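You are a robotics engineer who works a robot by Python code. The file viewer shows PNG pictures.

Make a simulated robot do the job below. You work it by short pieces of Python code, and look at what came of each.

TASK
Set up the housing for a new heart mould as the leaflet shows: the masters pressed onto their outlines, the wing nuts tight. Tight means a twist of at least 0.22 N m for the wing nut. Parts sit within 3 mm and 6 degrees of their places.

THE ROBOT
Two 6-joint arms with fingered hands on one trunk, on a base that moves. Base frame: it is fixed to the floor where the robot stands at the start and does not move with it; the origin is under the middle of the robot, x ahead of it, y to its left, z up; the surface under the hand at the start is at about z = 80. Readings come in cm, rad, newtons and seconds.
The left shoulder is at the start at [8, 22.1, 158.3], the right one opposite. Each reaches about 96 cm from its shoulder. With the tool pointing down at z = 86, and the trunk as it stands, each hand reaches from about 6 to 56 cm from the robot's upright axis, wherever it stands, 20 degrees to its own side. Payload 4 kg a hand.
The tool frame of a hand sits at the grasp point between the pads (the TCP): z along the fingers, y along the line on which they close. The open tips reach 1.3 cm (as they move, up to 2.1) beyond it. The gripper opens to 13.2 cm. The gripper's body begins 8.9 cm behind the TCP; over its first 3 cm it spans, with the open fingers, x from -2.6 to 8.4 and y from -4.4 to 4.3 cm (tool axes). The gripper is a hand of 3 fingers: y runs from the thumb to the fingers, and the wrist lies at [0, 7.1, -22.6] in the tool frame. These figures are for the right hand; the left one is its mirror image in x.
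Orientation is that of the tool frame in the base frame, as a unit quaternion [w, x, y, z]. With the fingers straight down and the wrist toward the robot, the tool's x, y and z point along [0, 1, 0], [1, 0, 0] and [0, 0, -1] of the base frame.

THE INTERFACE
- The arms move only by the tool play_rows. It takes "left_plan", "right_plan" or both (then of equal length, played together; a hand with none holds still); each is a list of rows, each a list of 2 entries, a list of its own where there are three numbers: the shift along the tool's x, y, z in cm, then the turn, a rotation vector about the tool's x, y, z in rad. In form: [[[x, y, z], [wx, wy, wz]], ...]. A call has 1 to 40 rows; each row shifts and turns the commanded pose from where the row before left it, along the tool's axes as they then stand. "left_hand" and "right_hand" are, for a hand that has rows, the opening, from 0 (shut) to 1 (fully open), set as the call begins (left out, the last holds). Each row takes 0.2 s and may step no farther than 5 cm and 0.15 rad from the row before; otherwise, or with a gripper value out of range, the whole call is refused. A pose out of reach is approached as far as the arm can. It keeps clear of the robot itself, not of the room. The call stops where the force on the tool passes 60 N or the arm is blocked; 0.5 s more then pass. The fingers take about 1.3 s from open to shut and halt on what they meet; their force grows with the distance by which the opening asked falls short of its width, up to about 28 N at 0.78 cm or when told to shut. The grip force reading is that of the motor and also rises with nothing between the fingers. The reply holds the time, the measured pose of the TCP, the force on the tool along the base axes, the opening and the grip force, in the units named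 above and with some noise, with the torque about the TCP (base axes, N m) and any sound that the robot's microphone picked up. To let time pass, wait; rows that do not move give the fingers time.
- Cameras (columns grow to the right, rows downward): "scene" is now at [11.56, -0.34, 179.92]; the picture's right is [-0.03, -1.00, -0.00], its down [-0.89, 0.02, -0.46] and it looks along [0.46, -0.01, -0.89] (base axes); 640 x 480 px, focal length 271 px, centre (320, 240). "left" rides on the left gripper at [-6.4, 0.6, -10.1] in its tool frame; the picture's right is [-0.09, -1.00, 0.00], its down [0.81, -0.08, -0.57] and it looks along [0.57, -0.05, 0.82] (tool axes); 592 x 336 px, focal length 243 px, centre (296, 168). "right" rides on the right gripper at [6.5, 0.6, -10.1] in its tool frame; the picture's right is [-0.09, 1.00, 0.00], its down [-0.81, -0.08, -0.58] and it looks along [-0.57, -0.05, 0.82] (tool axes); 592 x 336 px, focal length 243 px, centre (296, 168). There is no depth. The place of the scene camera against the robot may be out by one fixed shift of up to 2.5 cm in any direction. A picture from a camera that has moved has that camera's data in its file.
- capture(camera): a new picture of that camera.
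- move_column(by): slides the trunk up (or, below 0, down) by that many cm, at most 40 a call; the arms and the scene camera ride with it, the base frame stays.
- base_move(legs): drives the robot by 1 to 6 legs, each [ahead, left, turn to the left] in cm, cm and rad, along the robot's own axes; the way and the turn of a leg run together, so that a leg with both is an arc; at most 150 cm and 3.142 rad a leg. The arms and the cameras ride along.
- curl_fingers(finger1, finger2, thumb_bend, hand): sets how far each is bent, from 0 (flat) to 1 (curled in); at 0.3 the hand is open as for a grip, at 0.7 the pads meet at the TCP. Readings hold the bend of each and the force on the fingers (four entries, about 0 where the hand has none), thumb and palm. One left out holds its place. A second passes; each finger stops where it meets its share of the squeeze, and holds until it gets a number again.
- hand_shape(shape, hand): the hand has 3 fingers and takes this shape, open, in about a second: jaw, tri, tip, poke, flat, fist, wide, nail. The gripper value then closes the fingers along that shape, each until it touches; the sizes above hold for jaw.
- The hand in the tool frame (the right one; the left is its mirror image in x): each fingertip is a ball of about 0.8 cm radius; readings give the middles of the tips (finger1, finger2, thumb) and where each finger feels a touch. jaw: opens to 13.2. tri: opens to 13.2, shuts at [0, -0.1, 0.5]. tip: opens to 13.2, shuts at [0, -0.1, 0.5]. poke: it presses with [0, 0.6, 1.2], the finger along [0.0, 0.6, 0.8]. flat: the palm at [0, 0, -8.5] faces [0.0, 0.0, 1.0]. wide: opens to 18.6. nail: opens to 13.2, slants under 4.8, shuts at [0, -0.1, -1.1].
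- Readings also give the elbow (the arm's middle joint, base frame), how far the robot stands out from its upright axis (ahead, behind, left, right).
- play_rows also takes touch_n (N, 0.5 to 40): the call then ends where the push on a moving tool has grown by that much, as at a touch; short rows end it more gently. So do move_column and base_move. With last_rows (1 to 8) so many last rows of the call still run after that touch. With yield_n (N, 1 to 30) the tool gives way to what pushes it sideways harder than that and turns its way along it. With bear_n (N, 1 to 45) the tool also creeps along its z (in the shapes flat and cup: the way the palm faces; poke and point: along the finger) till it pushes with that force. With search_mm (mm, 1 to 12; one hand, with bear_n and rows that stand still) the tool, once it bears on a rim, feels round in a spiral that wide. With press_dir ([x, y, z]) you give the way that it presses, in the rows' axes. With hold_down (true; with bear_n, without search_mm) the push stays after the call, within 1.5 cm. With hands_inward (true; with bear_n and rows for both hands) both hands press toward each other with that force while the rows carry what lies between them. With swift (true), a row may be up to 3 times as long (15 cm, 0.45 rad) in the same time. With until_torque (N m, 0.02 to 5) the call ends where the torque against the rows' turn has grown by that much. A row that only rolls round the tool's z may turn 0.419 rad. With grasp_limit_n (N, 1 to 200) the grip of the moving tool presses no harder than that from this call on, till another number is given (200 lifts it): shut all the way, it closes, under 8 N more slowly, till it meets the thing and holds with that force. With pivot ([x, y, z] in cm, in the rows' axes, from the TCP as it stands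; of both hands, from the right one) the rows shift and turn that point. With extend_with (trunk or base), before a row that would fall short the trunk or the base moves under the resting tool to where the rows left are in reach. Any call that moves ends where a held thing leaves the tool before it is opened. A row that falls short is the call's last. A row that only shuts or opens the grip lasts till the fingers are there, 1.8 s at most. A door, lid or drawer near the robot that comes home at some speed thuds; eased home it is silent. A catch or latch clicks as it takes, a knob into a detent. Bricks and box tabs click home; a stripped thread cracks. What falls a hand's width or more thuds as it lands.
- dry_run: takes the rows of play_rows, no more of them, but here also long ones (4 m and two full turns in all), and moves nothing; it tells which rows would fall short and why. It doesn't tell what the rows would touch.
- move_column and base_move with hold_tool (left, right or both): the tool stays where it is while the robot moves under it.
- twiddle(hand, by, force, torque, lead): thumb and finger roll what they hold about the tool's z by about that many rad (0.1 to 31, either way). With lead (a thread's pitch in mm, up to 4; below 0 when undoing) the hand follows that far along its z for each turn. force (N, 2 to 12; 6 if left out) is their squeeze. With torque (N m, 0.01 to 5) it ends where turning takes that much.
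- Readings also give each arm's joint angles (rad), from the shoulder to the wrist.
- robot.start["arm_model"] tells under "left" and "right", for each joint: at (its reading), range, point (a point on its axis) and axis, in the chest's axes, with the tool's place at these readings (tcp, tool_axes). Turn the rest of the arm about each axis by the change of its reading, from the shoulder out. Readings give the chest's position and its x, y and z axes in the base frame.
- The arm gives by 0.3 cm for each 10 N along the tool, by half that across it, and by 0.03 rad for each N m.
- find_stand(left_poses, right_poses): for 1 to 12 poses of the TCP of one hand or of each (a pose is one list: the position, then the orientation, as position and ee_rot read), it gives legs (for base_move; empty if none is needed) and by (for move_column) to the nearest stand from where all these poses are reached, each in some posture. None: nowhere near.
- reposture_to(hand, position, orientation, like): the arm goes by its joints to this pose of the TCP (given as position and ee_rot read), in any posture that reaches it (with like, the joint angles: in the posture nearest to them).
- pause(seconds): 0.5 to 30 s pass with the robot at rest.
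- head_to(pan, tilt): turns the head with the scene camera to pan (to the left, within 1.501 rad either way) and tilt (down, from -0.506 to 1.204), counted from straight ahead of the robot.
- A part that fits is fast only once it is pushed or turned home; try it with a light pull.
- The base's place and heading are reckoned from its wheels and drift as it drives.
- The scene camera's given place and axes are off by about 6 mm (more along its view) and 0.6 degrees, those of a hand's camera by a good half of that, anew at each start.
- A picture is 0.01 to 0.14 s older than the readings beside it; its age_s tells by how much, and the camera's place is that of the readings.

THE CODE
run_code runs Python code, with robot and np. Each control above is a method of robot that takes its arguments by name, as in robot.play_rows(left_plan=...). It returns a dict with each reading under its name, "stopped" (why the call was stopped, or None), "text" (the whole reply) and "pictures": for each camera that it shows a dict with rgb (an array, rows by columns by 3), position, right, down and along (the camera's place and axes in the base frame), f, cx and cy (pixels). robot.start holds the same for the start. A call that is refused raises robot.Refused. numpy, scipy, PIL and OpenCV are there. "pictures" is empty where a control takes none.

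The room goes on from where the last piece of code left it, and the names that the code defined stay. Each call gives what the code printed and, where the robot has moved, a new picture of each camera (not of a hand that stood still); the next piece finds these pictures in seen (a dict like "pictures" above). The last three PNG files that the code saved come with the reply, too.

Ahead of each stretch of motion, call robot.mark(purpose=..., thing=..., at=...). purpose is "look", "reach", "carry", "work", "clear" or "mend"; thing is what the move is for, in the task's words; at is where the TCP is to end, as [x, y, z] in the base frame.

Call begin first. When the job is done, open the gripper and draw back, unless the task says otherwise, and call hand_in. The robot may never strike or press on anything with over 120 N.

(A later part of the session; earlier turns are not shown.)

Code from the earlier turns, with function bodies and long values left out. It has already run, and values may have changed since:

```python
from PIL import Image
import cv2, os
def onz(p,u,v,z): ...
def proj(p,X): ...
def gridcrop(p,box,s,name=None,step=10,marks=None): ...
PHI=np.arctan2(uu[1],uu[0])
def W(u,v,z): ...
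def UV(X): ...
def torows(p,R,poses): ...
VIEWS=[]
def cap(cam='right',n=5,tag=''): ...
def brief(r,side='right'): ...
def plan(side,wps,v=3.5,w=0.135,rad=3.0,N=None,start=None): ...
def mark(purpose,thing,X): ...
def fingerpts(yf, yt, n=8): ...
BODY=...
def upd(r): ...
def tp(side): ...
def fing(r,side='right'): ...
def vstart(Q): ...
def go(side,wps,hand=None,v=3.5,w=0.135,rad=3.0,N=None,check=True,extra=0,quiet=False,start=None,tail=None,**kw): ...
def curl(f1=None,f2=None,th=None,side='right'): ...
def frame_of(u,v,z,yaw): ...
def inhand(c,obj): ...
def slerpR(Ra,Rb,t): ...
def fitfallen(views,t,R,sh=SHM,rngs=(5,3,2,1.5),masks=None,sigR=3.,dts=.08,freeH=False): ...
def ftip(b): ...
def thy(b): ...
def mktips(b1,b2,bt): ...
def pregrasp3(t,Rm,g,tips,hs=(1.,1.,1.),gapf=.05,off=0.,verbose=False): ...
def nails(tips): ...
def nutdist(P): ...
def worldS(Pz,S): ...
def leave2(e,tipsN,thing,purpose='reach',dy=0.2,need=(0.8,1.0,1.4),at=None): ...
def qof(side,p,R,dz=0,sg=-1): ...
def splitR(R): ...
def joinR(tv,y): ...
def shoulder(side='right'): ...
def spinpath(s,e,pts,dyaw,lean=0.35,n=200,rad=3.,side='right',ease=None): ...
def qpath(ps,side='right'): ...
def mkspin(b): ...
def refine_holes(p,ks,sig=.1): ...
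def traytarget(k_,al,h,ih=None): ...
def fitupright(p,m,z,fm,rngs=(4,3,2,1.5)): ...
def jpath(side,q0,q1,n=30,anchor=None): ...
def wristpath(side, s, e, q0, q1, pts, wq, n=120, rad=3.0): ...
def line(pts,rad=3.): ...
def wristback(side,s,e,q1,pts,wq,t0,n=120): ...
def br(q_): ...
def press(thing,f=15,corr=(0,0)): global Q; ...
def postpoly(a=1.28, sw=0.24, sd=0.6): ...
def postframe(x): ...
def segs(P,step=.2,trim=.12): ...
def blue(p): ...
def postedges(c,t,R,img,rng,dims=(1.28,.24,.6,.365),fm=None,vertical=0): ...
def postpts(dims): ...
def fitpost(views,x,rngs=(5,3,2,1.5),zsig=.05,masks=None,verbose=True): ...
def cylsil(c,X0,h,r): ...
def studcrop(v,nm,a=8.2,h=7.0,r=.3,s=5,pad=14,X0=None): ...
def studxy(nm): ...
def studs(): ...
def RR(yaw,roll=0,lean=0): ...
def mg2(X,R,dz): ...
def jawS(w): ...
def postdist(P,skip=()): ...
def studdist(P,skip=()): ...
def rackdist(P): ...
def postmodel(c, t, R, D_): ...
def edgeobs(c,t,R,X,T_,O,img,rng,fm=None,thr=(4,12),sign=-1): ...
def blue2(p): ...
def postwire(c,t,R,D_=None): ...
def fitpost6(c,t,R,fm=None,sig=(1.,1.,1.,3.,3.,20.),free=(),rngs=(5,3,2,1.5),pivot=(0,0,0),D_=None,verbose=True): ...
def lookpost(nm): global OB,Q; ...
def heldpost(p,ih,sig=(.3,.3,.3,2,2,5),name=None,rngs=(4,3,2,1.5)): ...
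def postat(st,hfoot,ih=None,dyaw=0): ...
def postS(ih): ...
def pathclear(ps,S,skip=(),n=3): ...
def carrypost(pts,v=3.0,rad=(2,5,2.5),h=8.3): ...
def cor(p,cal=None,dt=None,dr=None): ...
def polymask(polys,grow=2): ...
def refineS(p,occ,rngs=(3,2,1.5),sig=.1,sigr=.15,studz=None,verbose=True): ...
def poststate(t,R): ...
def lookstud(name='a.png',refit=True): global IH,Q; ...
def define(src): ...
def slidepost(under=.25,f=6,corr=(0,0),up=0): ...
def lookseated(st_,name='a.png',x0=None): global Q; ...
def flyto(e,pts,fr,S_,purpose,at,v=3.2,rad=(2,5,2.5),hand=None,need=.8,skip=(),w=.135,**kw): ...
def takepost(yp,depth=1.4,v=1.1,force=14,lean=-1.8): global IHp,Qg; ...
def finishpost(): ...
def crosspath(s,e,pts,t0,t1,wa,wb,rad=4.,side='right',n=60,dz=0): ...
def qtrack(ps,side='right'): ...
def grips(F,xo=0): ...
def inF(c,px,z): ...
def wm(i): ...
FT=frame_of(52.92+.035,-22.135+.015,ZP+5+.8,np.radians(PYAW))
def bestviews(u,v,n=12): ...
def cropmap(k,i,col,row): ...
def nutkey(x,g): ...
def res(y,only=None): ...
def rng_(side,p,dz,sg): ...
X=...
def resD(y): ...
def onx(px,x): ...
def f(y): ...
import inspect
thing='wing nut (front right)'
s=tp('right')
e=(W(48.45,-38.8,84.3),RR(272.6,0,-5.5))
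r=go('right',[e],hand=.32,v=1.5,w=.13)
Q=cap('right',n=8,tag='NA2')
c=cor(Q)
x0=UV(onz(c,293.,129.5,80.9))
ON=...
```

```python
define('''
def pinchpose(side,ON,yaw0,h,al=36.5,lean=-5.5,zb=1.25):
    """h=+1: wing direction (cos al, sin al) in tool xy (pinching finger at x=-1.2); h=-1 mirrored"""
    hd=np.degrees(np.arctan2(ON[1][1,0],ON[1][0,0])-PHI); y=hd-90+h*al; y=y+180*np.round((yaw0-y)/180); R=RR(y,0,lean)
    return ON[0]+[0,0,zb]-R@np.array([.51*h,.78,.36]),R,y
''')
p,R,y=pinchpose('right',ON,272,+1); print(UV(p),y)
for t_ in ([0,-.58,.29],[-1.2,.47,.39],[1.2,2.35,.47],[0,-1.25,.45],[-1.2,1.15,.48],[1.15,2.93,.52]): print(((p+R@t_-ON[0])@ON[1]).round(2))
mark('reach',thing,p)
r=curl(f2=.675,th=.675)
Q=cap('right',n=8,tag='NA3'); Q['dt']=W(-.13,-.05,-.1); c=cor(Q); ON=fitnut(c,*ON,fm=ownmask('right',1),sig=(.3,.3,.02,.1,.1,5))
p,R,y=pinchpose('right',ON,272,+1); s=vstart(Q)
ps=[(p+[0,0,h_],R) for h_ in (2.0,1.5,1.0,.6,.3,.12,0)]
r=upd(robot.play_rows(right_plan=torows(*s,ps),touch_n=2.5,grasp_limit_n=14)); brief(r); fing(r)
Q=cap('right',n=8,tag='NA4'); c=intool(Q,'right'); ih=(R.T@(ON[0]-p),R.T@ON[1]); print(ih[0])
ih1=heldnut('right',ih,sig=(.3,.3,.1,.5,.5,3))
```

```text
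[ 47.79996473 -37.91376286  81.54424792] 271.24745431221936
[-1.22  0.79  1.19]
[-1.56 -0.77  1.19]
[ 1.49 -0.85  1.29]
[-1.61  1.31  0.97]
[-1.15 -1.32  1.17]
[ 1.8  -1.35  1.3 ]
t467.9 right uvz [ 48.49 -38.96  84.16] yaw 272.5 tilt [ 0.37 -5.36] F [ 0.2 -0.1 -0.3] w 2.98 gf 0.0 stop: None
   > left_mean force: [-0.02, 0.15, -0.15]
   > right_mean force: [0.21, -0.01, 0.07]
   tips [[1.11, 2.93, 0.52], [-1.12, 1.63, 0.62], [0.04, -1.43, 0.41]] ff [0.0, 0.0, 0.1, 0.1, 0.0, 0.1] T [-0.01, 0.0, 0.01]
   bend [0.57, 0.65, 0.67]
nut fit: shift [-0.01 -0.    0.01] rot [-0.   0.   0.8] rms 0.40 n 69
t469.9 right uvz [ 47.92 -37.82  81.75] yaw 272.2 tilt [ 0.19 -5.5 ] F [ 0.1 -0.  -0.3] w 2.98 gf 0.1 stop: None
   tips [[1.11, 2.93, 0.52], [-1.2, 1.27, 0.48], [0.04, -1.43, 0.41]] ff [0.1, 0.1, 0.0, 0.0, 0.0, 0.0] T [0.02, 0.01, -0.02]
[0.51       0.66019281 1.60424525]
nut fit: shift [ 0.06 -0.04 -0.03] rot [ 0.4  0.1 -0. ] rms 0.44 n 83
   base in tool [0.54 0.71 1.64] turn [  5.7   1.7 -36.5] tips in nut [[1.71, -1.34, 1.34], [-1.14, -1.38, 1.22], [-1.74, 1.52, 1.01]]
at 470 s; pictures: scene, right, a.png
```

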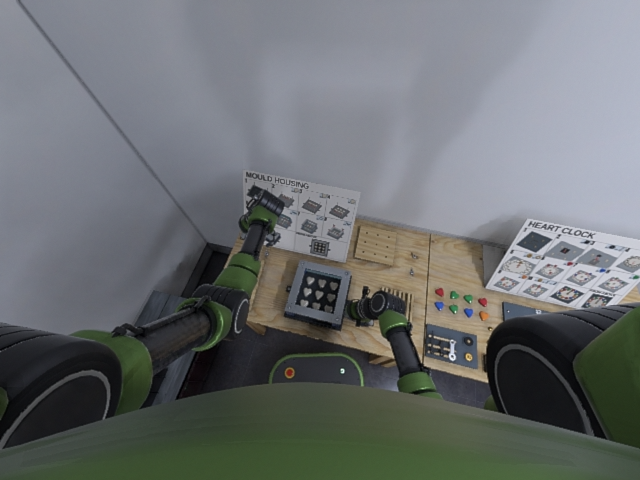

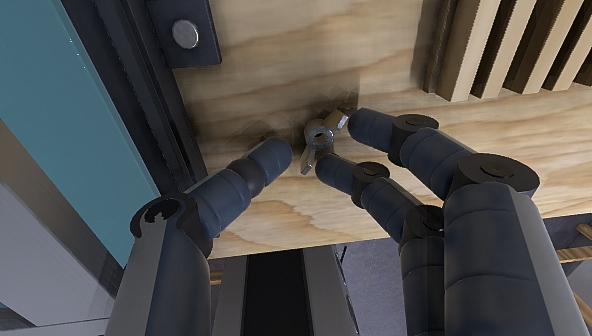

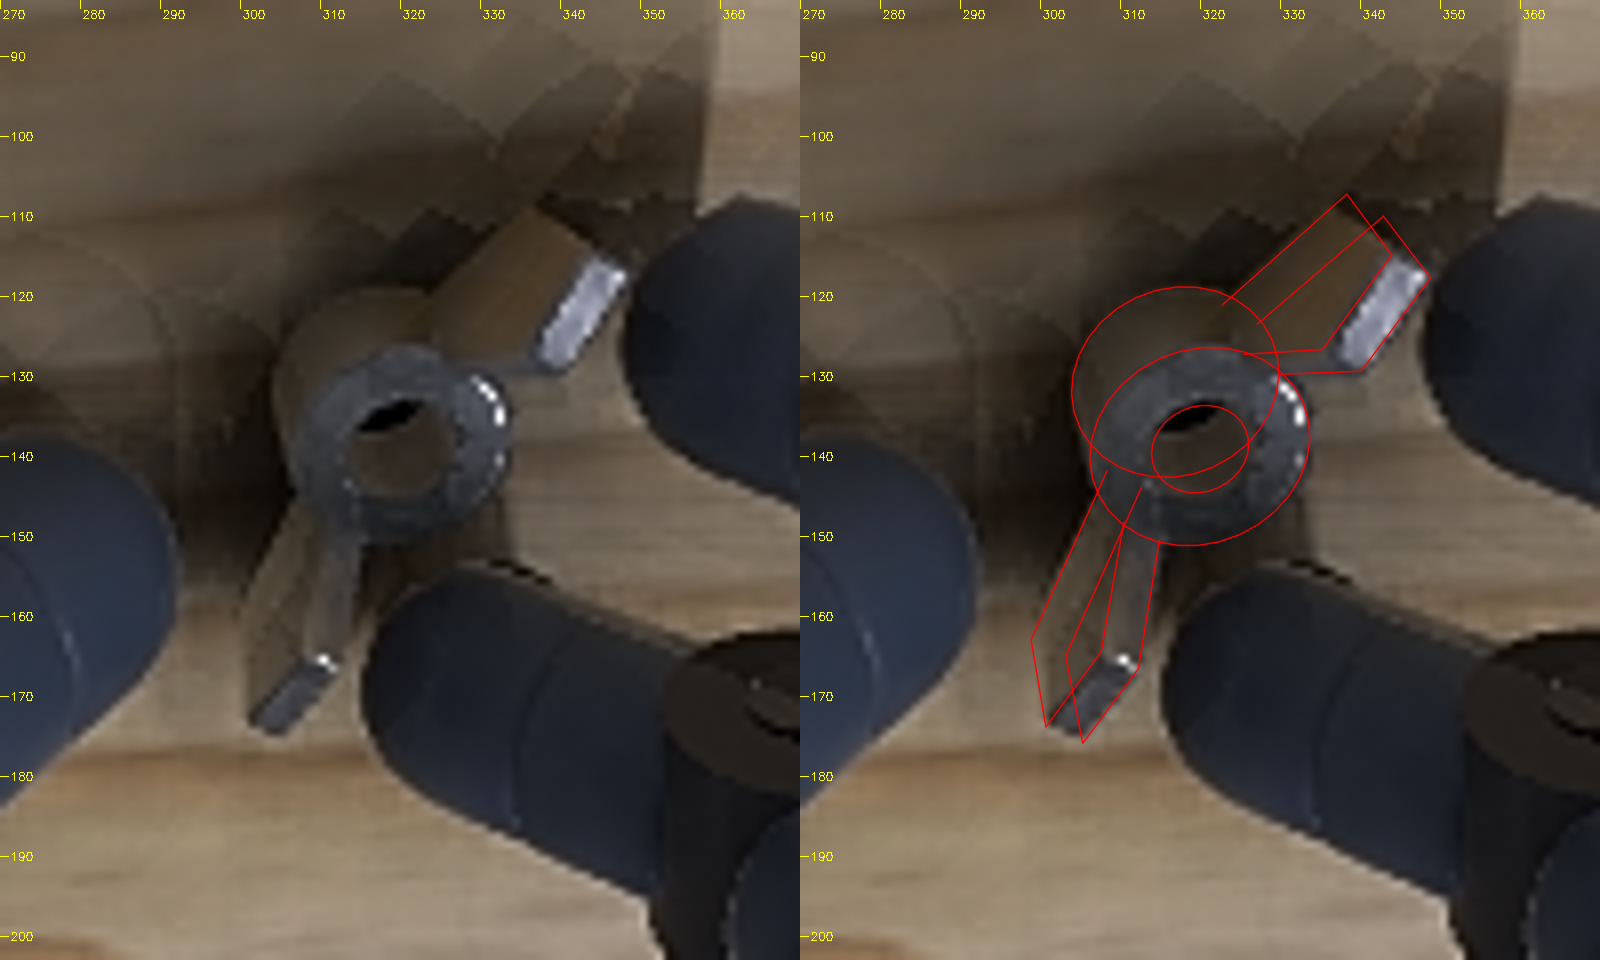

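```python
r=curl(f1=.607,f2=.732,th=.735); print(r['right_touch'] if 'right_touch' in r else None)
ih2=heldnut('right',ih1,sig=(.3,.3,.1,5,3,6))
```

```text
t471.2 right uvz [ 47.91 -37.82  81.74] yaw 272.1 tilt [ 0.19 -5.48] F [ 0.6  0.3 -0.5] w 1.66 gf 7.3 stop: None
   > left_mean force: [0.03, 0.07, -0.08]
   > right_mean force: [-0.21, -0.31, 0.0]
   > right_touch: [[1.54, 1.92, 0.46], [-0.93, 0.15, 0.16], [-0.35, 0.01, 0.18]]
   tips [[1.28, 2.53, 0.5], [-1.26, 0.49, 0.31], [0.06, -0.42, 0.21]] ff [0.9, 6.5, 0.1, 0.0, 7.5, 0.1] T [0.0, -0.01, -0.05]
   bend [0.6, 0.72, 0.74]
[[1.54, 1.92, 0.46], [-0.93, 0.15, 0.16], [-0.35, 0.01, 0.18]]
nut fit: shift [-0.05  0.08  0.15] rot [ 1.4  1.9 -2.2] rms 0.40 n 57
   base in tool [0.54 0.6  1.48] turn [  7.7   3.3 -38.6] tips in nut [[1.68, -0.92, 1.25], [-1.58, -0.92, 1.13], [-1.12, 0.62, 1.11]]
at 471 s; pictures: scene, right, a.png
```

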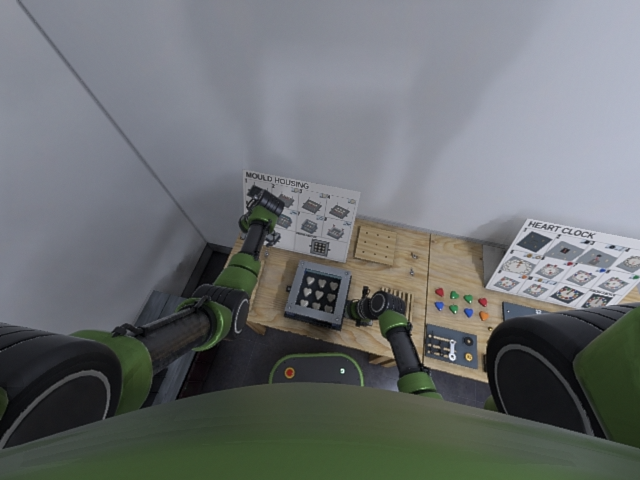

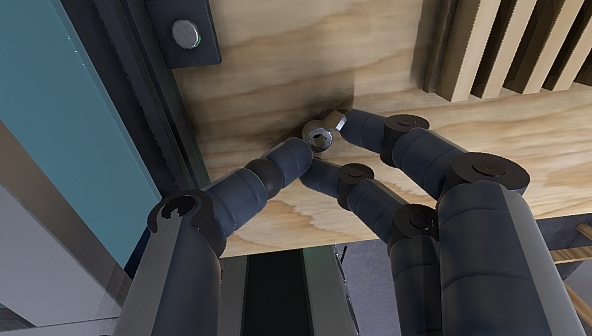

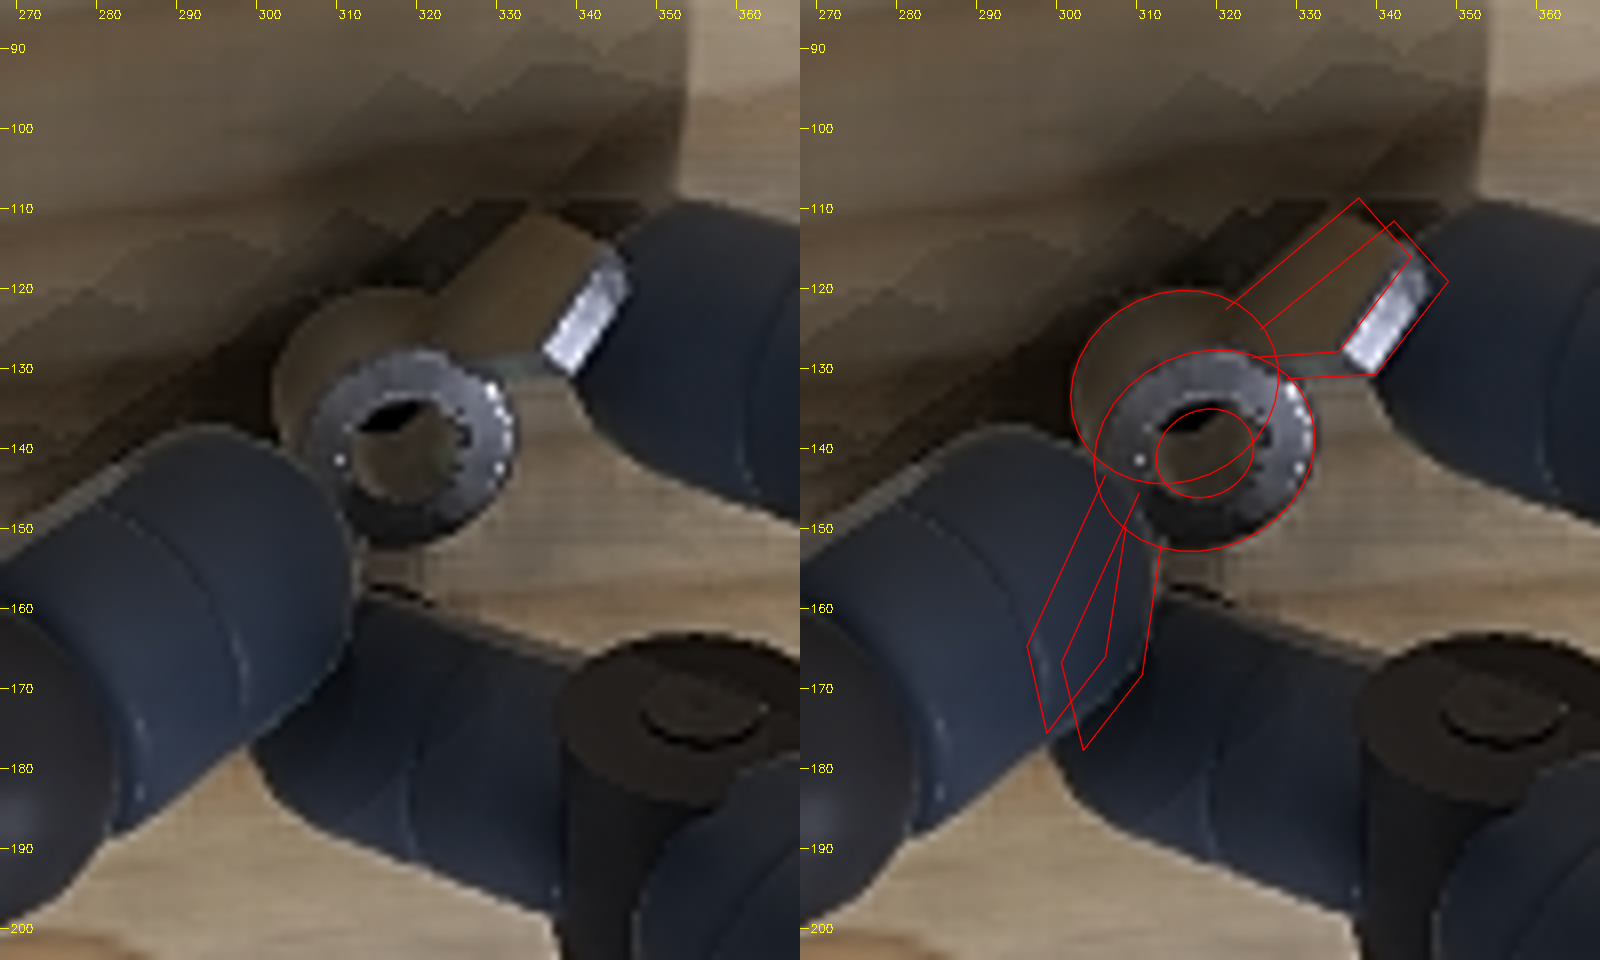

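```python
define('''
def studtop(k): return W(*(studxy(k)+[.035,.015]),ZSTUD)
def nuttool(X,yaw,ih):
    """tool pose that holds the nut upright with its base centre at X, tool yaw about `yaw`"""
    ax=ih[1][:,2]; v=np.cross(ax,[0,0,-1.]); Rl=Rot.from_rotvec(v/np.linalg.norm(v)*np.arcsin(np.linalg.norm(v))).as_matrix(); R=RT(yaw)@Rl
    return X-R@ih[0],R
''')
k='FR'; print(UV(studtop(k)))
for y in (330,340,350,355,360):
    e=nuttool(studtop(k),y,ih2); print(y,qof('right',*e)[0].round(2),round(qof('right',*e)[1],2))
e=nuttool(studtop(k)+[0,0,1.8],345,ih2); s=tp('right')
wps=[(s[0]+[0,0,2],s[1]),(np.r_[s[0][:2],92.3],slerpR(s[1],e[1],.55)),((e[0]+[0,0,.8]),slerpR(s[1],e[1],.97)),e]
s0,ps,rows=plan('right',wps,v=2.2,w=.135,rad=[1,2.5,.7],start=s)
print(len(rows)); print(qtrack(ps).round(2)); S_=np.vstack([fingerpts(2.5,.5,6),BODY]); print(houseclear([s]+ps,S_))
print(robot.dry_run(right_plan=rows)['text'])
```

```text
[ 44.91621338 -30.47648241  88.85      ]
330 [-0.48 -0.34  0.    1.83  0.54 -1.64  1.28] 0.37
340 [-0.48 -0.33  0.    1.82  0.51 -1.72  1.14] 0.28
350 [-0.49 -0.32  0.    1.81  0.46 -1.81  0.99] 0.2
355 [-0.49 -0.31  0.    1.8   0.44 -1.84  0.91] 0.16
360 [-0.5  -0.3   0.    1.8   0.41 -1.88  0.83] 0.13
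12
[[-0.07 -0.4   0.    1.63  0.64 -1.11  1.64  0.76]
 [-0.07 -0.41  0.    1.7   0.63 -1.21  1.6   0.74]
 [-0.07 -0.41  0.    1.75  0.61 -1.32  1.52  0.68]
 [-0.07 -0.41  0.    1.8   0.6  -1.44  1.44  0.57]
 [-0.08 -0.41  0.    1.85  0.58 -1.54  1.37  0.46]
 [-0.1  -0.4   0.    1.89  0.56 -1.64  1.3   0.37]
 [-0.15 -0.4   0.    1.92  0.55 -1.71  1.24  0.3 ]
 [-0.23 -0.39  0.    1.92  0.54 -1.74  1.21  0.26]
 [-0.33 -0.37  0.    1.92  0.52 -1.77  1.18  0.24]
 [-0.42 -0.35  0.    1.91  0.51 -1.79  1.15  0.21]
 [-0.48 -0.34  0.    1.89  0.5  -1.81  1.12  0.19]
 [-0.48 -0.33  0.    1.87  0.49 -1.81  1.09  0.2 ]]
[-0.5, -0.5, 0.6, 1.9, 3.2, 4.3, 5.1, 4.9, 4.3, 4.1, 4.0, 3.4]
every row is in reach
right fingertips at the last pose, as now bent (base frame): [[52.9, -17.5, 91.9], [50.9, -19.9, 91.8], [50.0, -18.7, 91.7]]
at 471 s; pictures: scene
```

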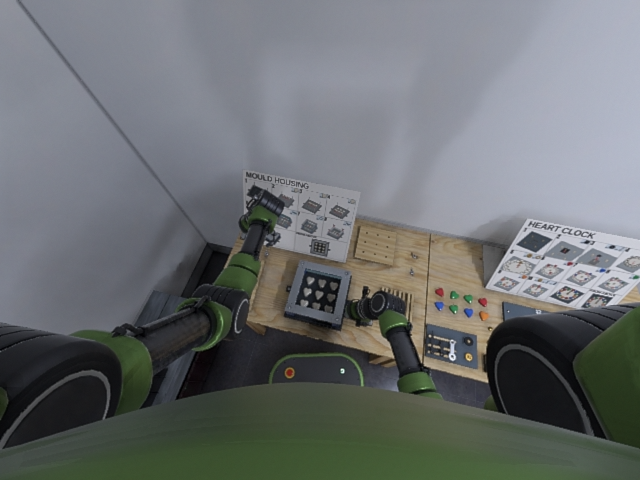

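```python
wps=[(s[0]+W(0,-.25,1.2),s[1]),(s[0]+W(0,-.9,4.5),slerpR(s[1],e[1],.15)),(s[0]+W(0,-.6,10.8),slerpR(s[1],e[1],.6)),((e[0]+[0,0,.8]),slerpR(s[1],e[1],.97)),e]
s0,ps,rows=plan('right',wps,v=2.0,w=.135,rad=[.6,1.5,2.5,.7],start=s); print(len(rows),houseclear([s]+ps,S_))
mark('carry',thing,e[0])
r=go('right',wps,v=2.0,w=.135,rad=[.6,1.5,2.5,.7],start=s); fing(r); print(r['right_touch'])
ih3=heldnut('right',ih2,sig=(.2,.2,.1,4,4,4))
print(ih3[1][:,2])
Image.fromarray(Q['rgb']).resize((1184,672),Image.BICUBIC).save('b.png')
```

```text
13 [-0.4, -0.2, 0.8, 2.3, 3.5, 4.6, 5.4, 5.9, 5.0, 4.3, 4.2, 4.0, 3.4]
t474.3 right uvz [ 44.11 -30.79  91.95] yaw 345.0 tilt [ 7.79 -1.44] F [-0.1  0.4  0.1] w 1.67 gf 9.7 stop: None
   > right_touch: [[1.57, 2.04, 0.41], [-0.74, 0.14, 0.22], [-0.33, 0.12, 0.22]]
   tips [[1.28, 2.53, 0.5], [-1.26, 0.49, 0.31], [-0.07, -0.44, 0.09]] ff [1.2, 8.2, 0.0, 0.1, 9.2, 0.0] T [-0.01, 0.02, 0.01]
[[1.57, 2.04, 0.41], [-0.74, 0.14, 0.22], [-0.33, 0.12, 0.22]]
nut fit: shift [ 0.02  0.04 -0.  ] rot [1.  3.5 2.2] rms 0.35 n 61
   base in tool [0.54 0.54 1.47] turn [  9.8   6.1 -36.3] tips in nut [[1.6, -1.02, 1.37], [-1.65, -0.89, 1.05], [-1.27, 0.59, 1.14]]
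[ 0.04637939  0.19199101 -0.98030016]
at 474 s; pictures: scene, right, a.png, b.png
```

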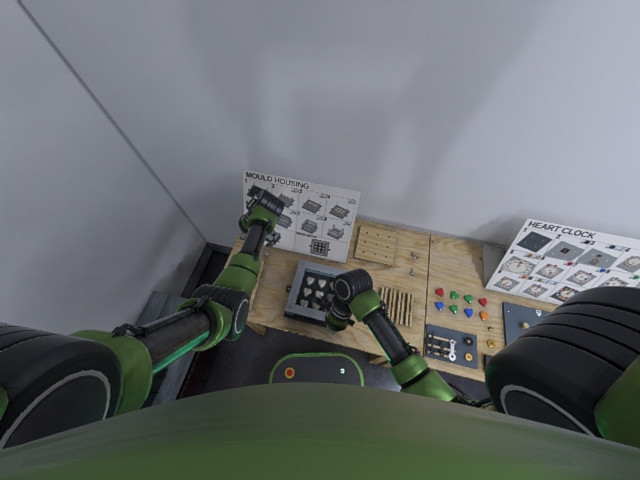

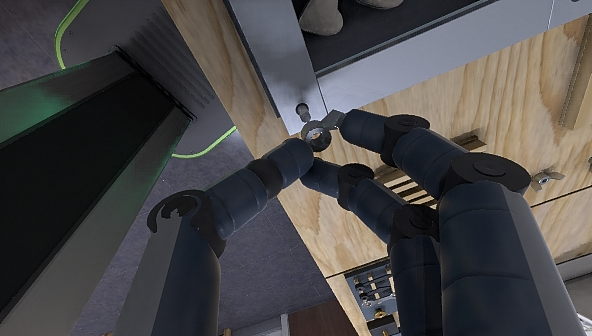

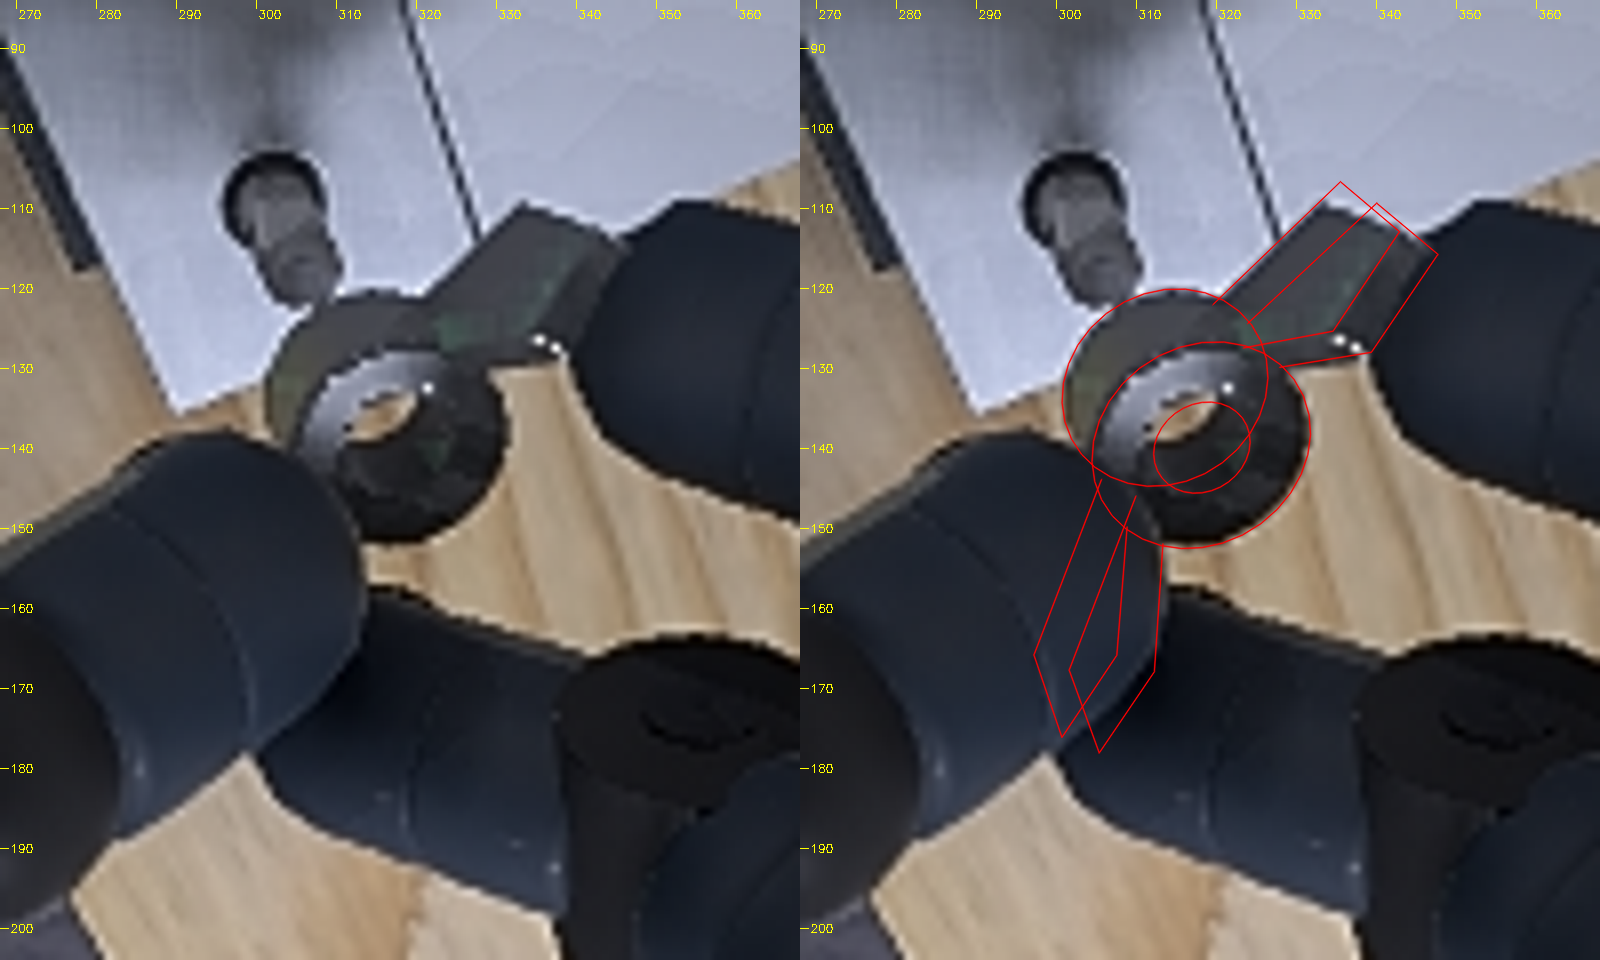

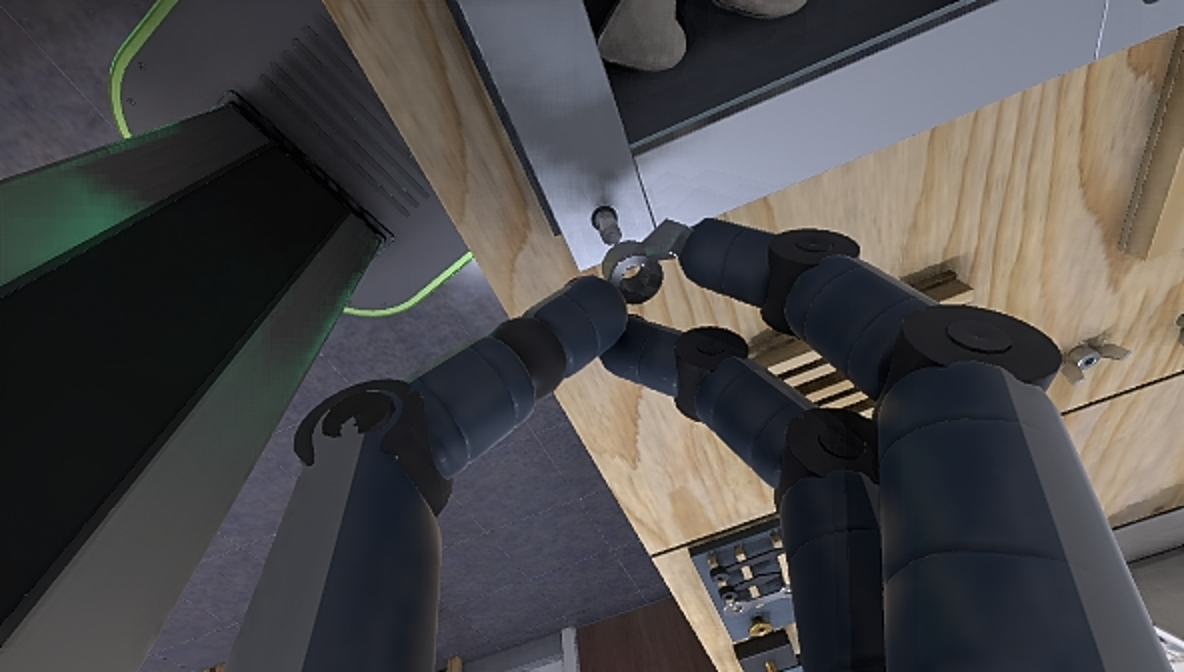

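```python
define('''
def nutsil(c,t,R,D_,S=6):
    """silhouette points of the nut: local points, tangents; by a supersampled mask"""
    th=np.linspace(0,2*np.pi,72,endpoint=False); C=np.c_[np.cos(th),np.sin(th),0*th]; P=lambda X: proj(c,t+X@R.T)
    o=P(np.array([[0,0,.9]]))[0]-60; m=np.zeros((120*S,120*S),np.uint8); I=lambda X: np.round((P(X)-o)*S*16).astype(np.int32)
    def hull(X,img,v): cv2.fillConvexPoly(img,cv2.convexHull(I(X)),v,shift=4)
    hull(np.vstack([C*D_['rb'],C*D_['rt']+[0,0,D_['hh']]]),m,1)
    a=np.zeros_like(m); b=np.zeros_like(m); hull(C*D_['rh'],a,1); hull(C*D_['rh']+[0,0,D_['hh']],b,1); m[(a&b)>0]=0
    w=wingpoly(D_)
    for sx in (1,-1): hull(np.vstack([np.c_[w[:,0]*sx,np.full(5,sy*D_['t']),w[:,1]] for sy in (1,-1)]),m,1)
    X,T_=nutcurves(D_); uv=P(X); tg=P(X+T_*.02)-uv; tg/=np.linalg.norm(tg,axis=1)[:,None]+1e-9; n=np.c_[tg[:,1],-tg[:,0]]
    g=lambda q: m[np.clip(((q-o)*S).round().astype(int)[:,1],0,120*S-1),np.clip(((q-o)*S).round().astype(int)[:,0],0,120*S-1)].astype(int)
    d_=g(uv-n*.5)-g(uv+n*.5); d2=g(uv-n*1.3)-g(uv+n*1.3); k=np.nonzero((d_!=0)&(d2==d_))[0]
    return k,uv[k],n[k]*d_[k][:,None]
def nutcurves(D_):
    th=np.linspace(0,2*np.pi,48,endpoint=False); C=np.c_[np.cos(th),np.sin(th),0*th]; Tn=np.c_[-C[:,1],C[:,0],0*th]; C2=C[::2]; w=wingpoly(D_)
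    X=[C*D_['rb'],C*D_['rt']+[0,0,D_['hh']],C2*D_['rh'],C2*D_['rh']+[0,0,D_['hh']]]; T_=[Tn,Tn,Tn[::2],Tn[::2]]
    for sx in (1,-1):
        for sy in (1,-1):
            V=np.c_[w[:,0]*sx,np.full(5,sy*D_['t']),w[:,1]]
            for i,n_ in enumerate((12,8,6,10)):
                a=np.linspace(.12,.88,n_)[:,None]; X.append(V[i]*(1-a)+V[i+1]*a); T_.append(np.tile(V[i+1]-V[i],(n_,1)))
    return np.vstack(X),np.vstack(T_)
def fitnutsil(c,ih,fm,sig=(.2,.2,.12,4,4,4),free=(),rngs=(2.5,2,1.5,1.2),D_=None,ex=None):
    D_=dict(D_ or ND); t,R=ih; pv=np.array([0,0,.9]); sg=np.r_[sig[:3],np.radians(sig[3:]),[.08]*len(free)]; x=np.zeros(6+len(free))
    def P_(y): R1=R@Rot.from_rotvec(y[3:6]).as_matrix(); D1=dict(D_); D1.update({k:D_[k]+v for k,v in zip(free,y[6:])}); return t+R@(y[:3]+pv)-R1@pv,R1,D1
    for rng in rngs:
        k,uv,n=nutsil(c,*P_(x)); tt_,gs=coledge(c['rgb'],uv,n,rng,None,off=1.6); e=uv+n*tt_[:,None]; w=np.clip((gs-12)/25,0,1)*((samp(fm,e)+samp(fm,e+1.5*n))<.2)
        if ex is not None: w=w*ex(e)
        def f(y):
            t2,R2,D2=P_(y); rr=((proj(c,t2+nutcurves(D2)[0][k]@R2.T)-e)*n).sum(1)*w*.7; return np.r_[np.sign(rr)*.4*np.sqrt(np.log1p((rr/.4)**2)),y/sg*.3]
        o=least_squares(f,x,diff_step=1e-4,x_scale=.1); x=o.x
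    t1,R1,D1=P_(x); cov=np.linalg.inv(o.jac.T@o.jac)*.09
    print('sil fit: base',t1.round(2),'axis',R1[:,2].round(3),'al %.1f'%np.degrees(np.arctan2(R1[1,0],R1[0,0])),'rms %.2f n %d'%(np.sqrt((o.fun[:len(k)]**2).sum()/((w*.7)**2).sum()),(w>0).sum()),{a:round(float(D1[a]),3) for a in free},'sd',np.sqrt(np.diag(cov))[:6].round(3))
    return (t1,R1),D1,e[w>0]
''')
c=intool(Q,'right'); fm=ownmask('right',0)
ih4,D1,E=fitnutsil(c,ih2,fm,free=('z1','z0','rh','R'))
ih5,D2,E=fitnutsil(c,ih3,fm,free=('z1','z0','rh','R'))
x,y=318,132; bx=(x-40,y-40,x+40,y+40); Image.fromarray(np.hstack([gridcrop(Q,bx,10,None,step=10,marks=[np.array([e_,e_+.2]) for e_ in E]),gridcrop(Q,bx,10,None,step=10,marks=nutwire(c,*ih5,D2))])).save('a.png')
```

```text
    dv=np.stack([samp(im,pts-n*off)-samp(im,pts+n*off) for im in ch],-1) if prior is None else np.array(prior,float)-np.stack([samp(im,pts+n*(rng+.5)) for im in ch],-1)
    dv=dv/np.maximum(np.linalg.norm(dv,axis=1),1e-6)[:,None]; g=(G*dv[:,None]).sum(-1)
    k=(g*np.exp(-.5*(t/(rng*1.2))**2)).argmax(1); gk=g[np.arange(len(k)),k]; w=np.clip(g-.7*gk[:,None],0,None)*(np.abs(t[None]-t[k][:,None])<1.0)
    return (w*t).sum(1)/np.maximum(w.sum(1),1e-9),gk

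sil fit: base [0.48 0.54 1.63] axis [ 0.015  0.198 -0.98 ] al 36.1 rms 0.24 n 79 {'z1': 0.729, 'z0': 0.188, 'rh': 0.374, 'R': 1.75} sd [0.015 0.03  0.052 0.02  0.013 0.022]
sil fit: base [0.47 0.54 1.65] axis [ 0.009  0.209 -0.978] al 35.7 rms 0.23 n 79 {'z1': 0.739, 'z0': 0.197, 'rh': 0.38, 'R': 1.747} sd [0.013 0.028 0.051 0.018 0.013 0.02 ]
at 474 s; pictures: a.png
```

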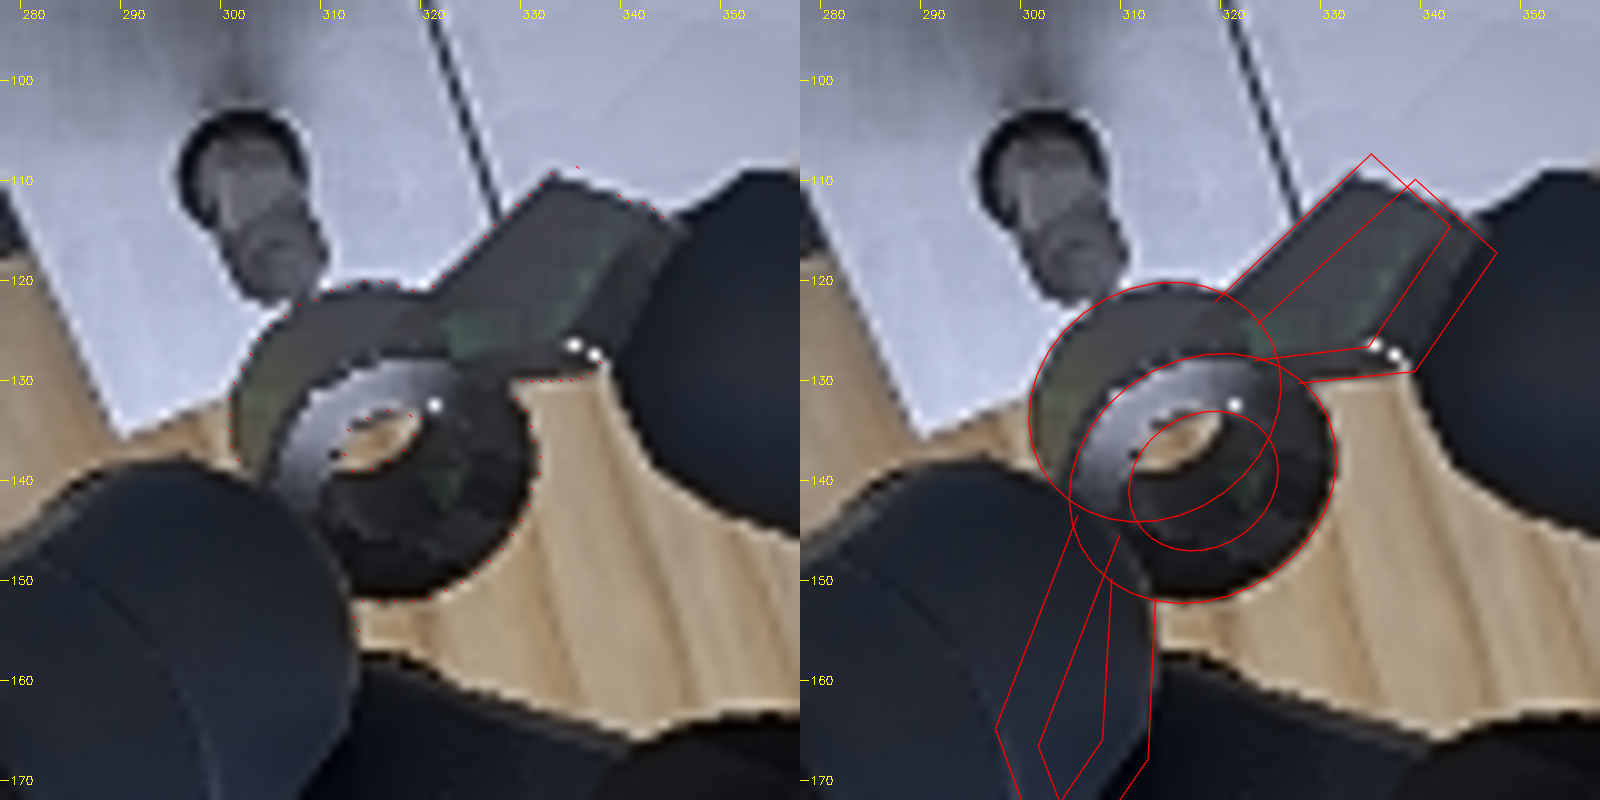

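```python
define('''
def wingpoly(D_): return np.array([(D_['rb']-.02,D_['z0']),(D_.get('R2',D_['R']-.02),D_['z1']),(D_['R'],D_['H']),(D_['r1'],D_['H']),(D_['rt']-.03,D_['hh'])])
''')
ND2=dict(ND); ND2.update(R2=1.6,z1=.72,rh=.36)
ih4,D1,E=fitnutsil(c,ih5,fm,free=('z1','z0','rh','R2'),D_=ND2)
Q4=[v for v in VIEWS if v.get('tag')=='NA4'][0]; c4=intool(Q4,'right')
x,y=318,132; bx=(x-40,y-40,x+40,y+40); Image.fromarray(np.hstack([gridcrop(Q4,bx,10,None,step=10,marks=nutwire(c4,*ih1,D1)),gridcrop(Q,bx,10,None,step=10,marks=nutwire(c,*ih4,D1))])).save('a.png')
Q['dt']=W(-.13,-.05,-.1); cw=cor(Q)
def nutmask(c,ih,D_,g=2):
    m=np.zeros((336,592),np.uint8); 
    for P in (np.vstack(nutwire(c,*ih,D_)[:3]),np.vstack(nutwire(c,*ih,D_)[3:5]),np.vstack(nutwire(c,*ih,D_)[5:7])): cv2.fillConvexPoly(m,cv2.convexHull(P.round().astype(np.int32)),1)
    return cv2.dilate(m,np.ones((2*g+1,2*g+1),np.uint8)).astype(np.float32)
xs=fitstud('FR',[(cw,np.maximum(nutmask(c,ih4,D1,1),fm))])
print(FT)
bx=(280,90,330,140); Image.fromarray(gridcrop(Q,bx,16,None,marks=[proj(cw,studpts(studtop('FR'))[i*36:(i+1)*36]) for i in (0,1,4)])).save('b.png')
```

```text
sil fit: base [0.45 0.53 1.67] axis [ 0.019  0.232 -0.973] al 36.8 rms 0.29 n 86 {'z1': 0.673, 'z0': 0.185, 'rh': 0.378, 'R2': 1.655} sd [0.013 0.031 0.049 0.02  0.01  0.016]
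FR [-0.119  0.234] top 88.85 r 0.315 rms 0.24 38
(array([56.81633903, -8.088884  , 87.48007379]), array([[ 9.62827008e-01, -2.70118775e-01,  0.00000000e+00],
       [ 2.70118775e-01,  9.62827008e-01,  0.00000000e+00],
       [ 6.53687377e-18,  3.39491106e-16,  1.00000000e+00]]))
at 474 s; pictures: a.png, b.png
```

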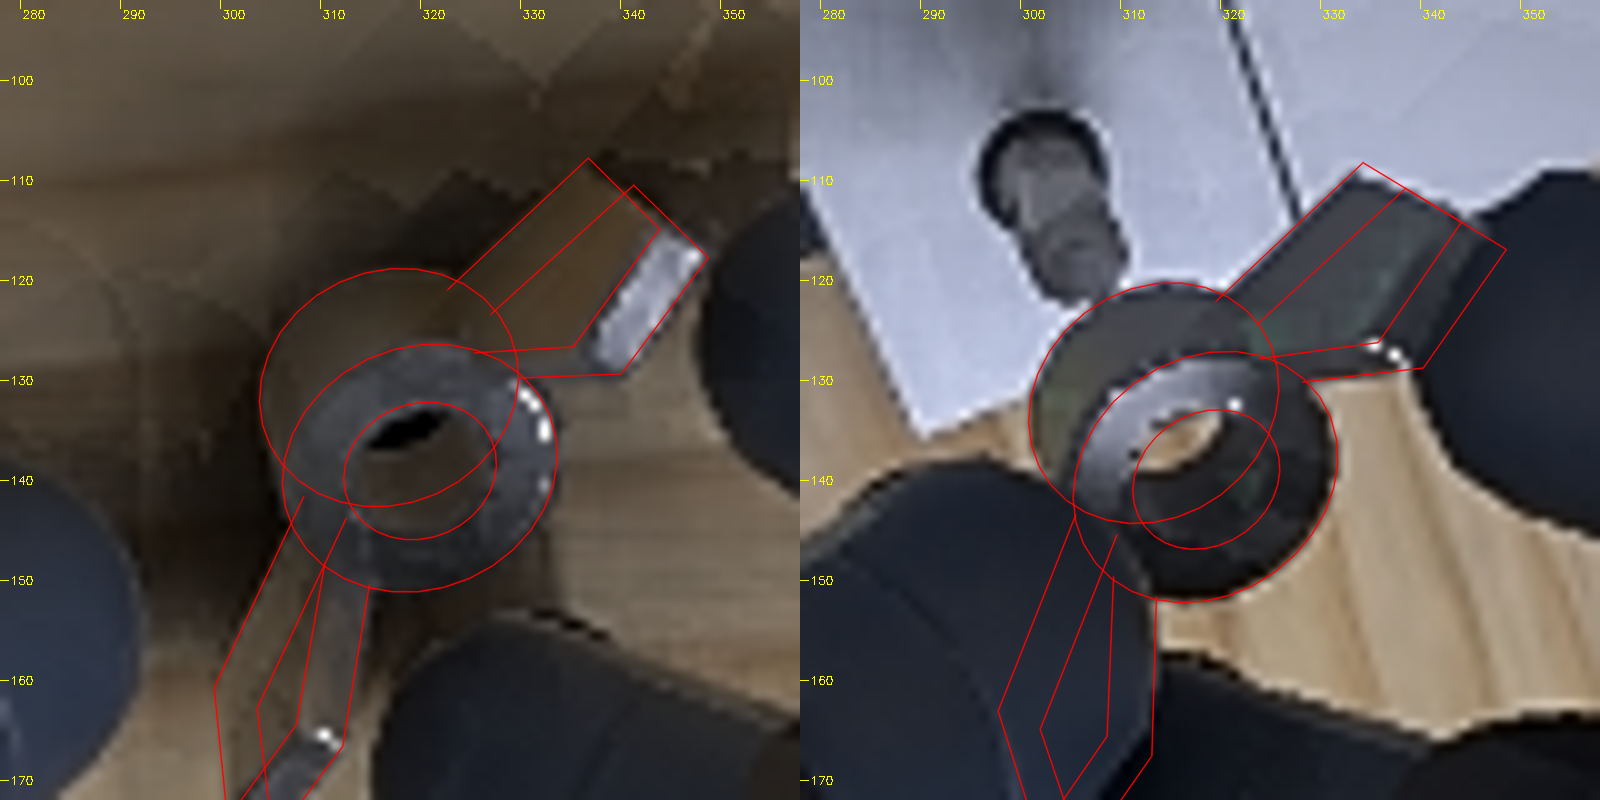

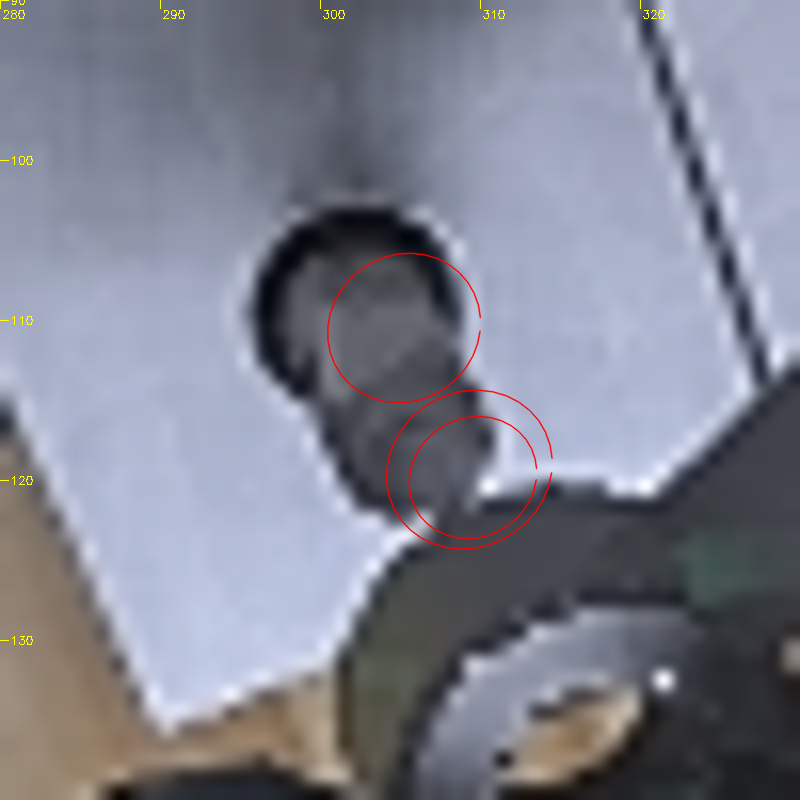

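```python
define('''
def housedt(Q,ih,side,k=None,D_=None):
    """correct the hand reading by the frame seen in the hand camera; returns the camera"""
    cw=cor(Q); fm=ownmask(side,3)
    if ih is not None: fm=np.maximum(fm,nutmask(intool(Q,side),ih,D_ or ND,2))
    F=fitframe6(cw,*FT,fm=fm,sig=(.5,.5,.3,.15,.15,.3),rngs=(5,3.5,2.5,1.5),pivot=FT[1].T@(cw['t']-FT[0]))
    if k is None: X=cw['t']
    else: X=studtop(k)
    Xs=F[0]+F[1]@(FT[1].T@(X-FT[0])); Q['dt']=Q.get('dt',0)-(Xs-X); print('dt',UV(Q['dt']).round(2)); return cor(Q)
''')
ax=np.array([.012,.2,-.98]); ax/=np.linalg.norm(ax); xx=ih5[1][:,0]-ax*(ih5[1][:,0]@ax); xx/=np.linalg.norm(xx); IH=(np.array([.48,.54,1.62]),np.c_[xx,np.cross(ax,xx),ax])
ND.update(R2=1.62,z1=.69,rh=.36)
cw=housedt(Q,IH,'right','FR'); xs=fitstud('FR',[(cw,np.maximum(nutmask(c,IH,ND,1),fm))])
bx=(280,90,330,140); Image.fromarray(gridcrop(Q,bx,16,None,marks=[proj(cw,studpts(studtop('FR'))[i*36:(i+1)*36]) for i in (0,1,4)])).save('b.png')
```

```text
frame fit: shift [-0.13  0.1  -0.31] rot [ 0.05 -0.03 -0.31] rms 0.28 n 83
dt [-0.   -0.14  0.21]
FR [ 0.021 -0.006] top 88.85 r 0.316 rms 0.22 38
at 474 s; pictures: b.png
```

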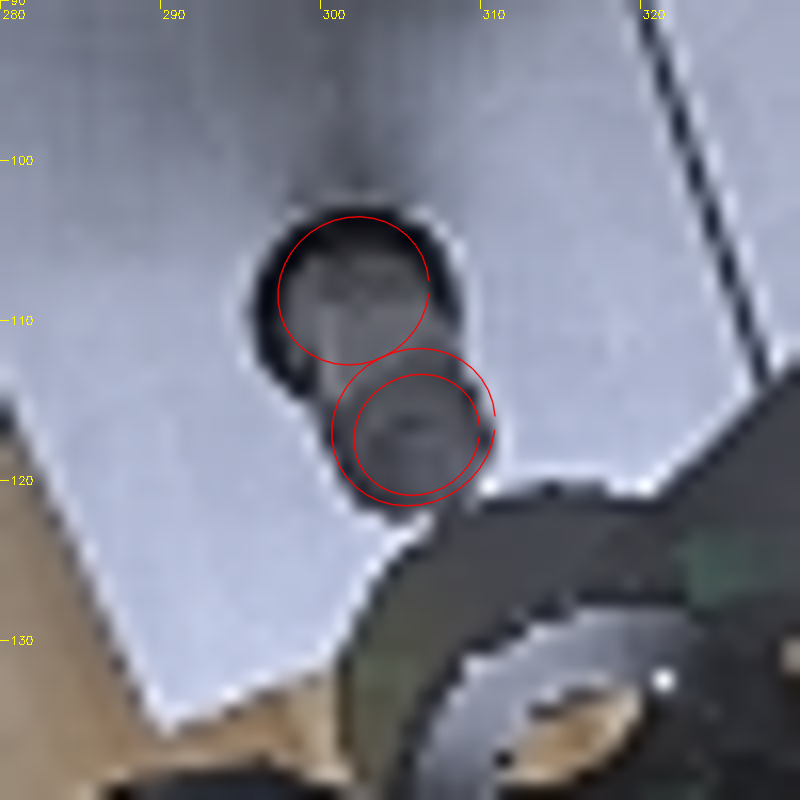

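```python
define('''
def nutnow(side,ih,k,name='a.png',refit=True,sig=(.1,.1,.05,3,3,3)):
    global Q
    dt=Q.get('dt',0) if Q['cam']==side else 0; Q=cap(side,n=8,tag='S%d'%len(VIEWS)); Q['dt']=dt; c=intool(Q,side)
    if refit: ih=fitnutsil(c,ih,ownmask(side,0),sig=sig)[0]
    cw=housedt(Q,ih,side,k); o=(cw['t']+cw['R']@ih[0],cw['R']@ih[1]); print('nut base - stud top',UV(o[0]-studtop(k)).round(2),'tilt',np.degrees(UV(o[1][:,2])[:2]).round(1),'heading %.1f'%np.degrees(np.arctan2(o[1][1,0],o[1][0,0])-PHI))
    nutpic(Q,cw,o,name,h=40,extra=[proj(cw,studpts(studtop(k))[i*36:(i+1)*36]) for i in (1,4)]); return ih,o
''')
s=vstart(Q); ps=[nuttool(studtop('FR')+[0,0,h_],345,IH) for h_ in (1.55,1.05,.6,.3)]
mark('carry',thing,nuttool(studtop('FR'),345,IH)[0])
r=upd(robot.play_rows(right_plan=torows(*s,ps),touch_n=1.5)); brief(r); fing(r)
IH2,o=nutnow('right',IH,'FR')
```

```text
t475.7 right uvz [ 43.92 -30.59  90.51] yaw 345.0 tilt [11.33 -2.4 ] F [ 0.  -0.3 -0.2] w 1.67 gf 9.6 stop: None
   > right_touch: [[1.57, 1.99, 0.41], [-0.81, 0.18, 0.21], [-0.45, 0.11, 0.28]]
   tips [[1.28, 2.53, 0.5], [-1.26, 0.49, 0.31], [-0.07, -0.44, 0.09]] ff [1.1, 8.3, 0.0, 0.0, 9.2, 0.0] T [0.02, 0.02, 0.0]
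sil fit: base [0.49 0.53 1.6 ] axis [ 0.024  0.217 -0.976] al 36.2 rms 0.29 n 84 {} sd [0.009 0.021 0.035 0.012 0.009 0.008]
frame fit: shift [ 0.01 -0.04  0.05] rot [ 0.03 -0.07 -0.22] rms 0.24 n 75
dt [-0.02 -0.1   0.15]
nut base - stud top [-0.07  0.06  0.37] tilt [1.1 0.5] heading 38.1
at 476 s; pictures: scene, right, a.png
```

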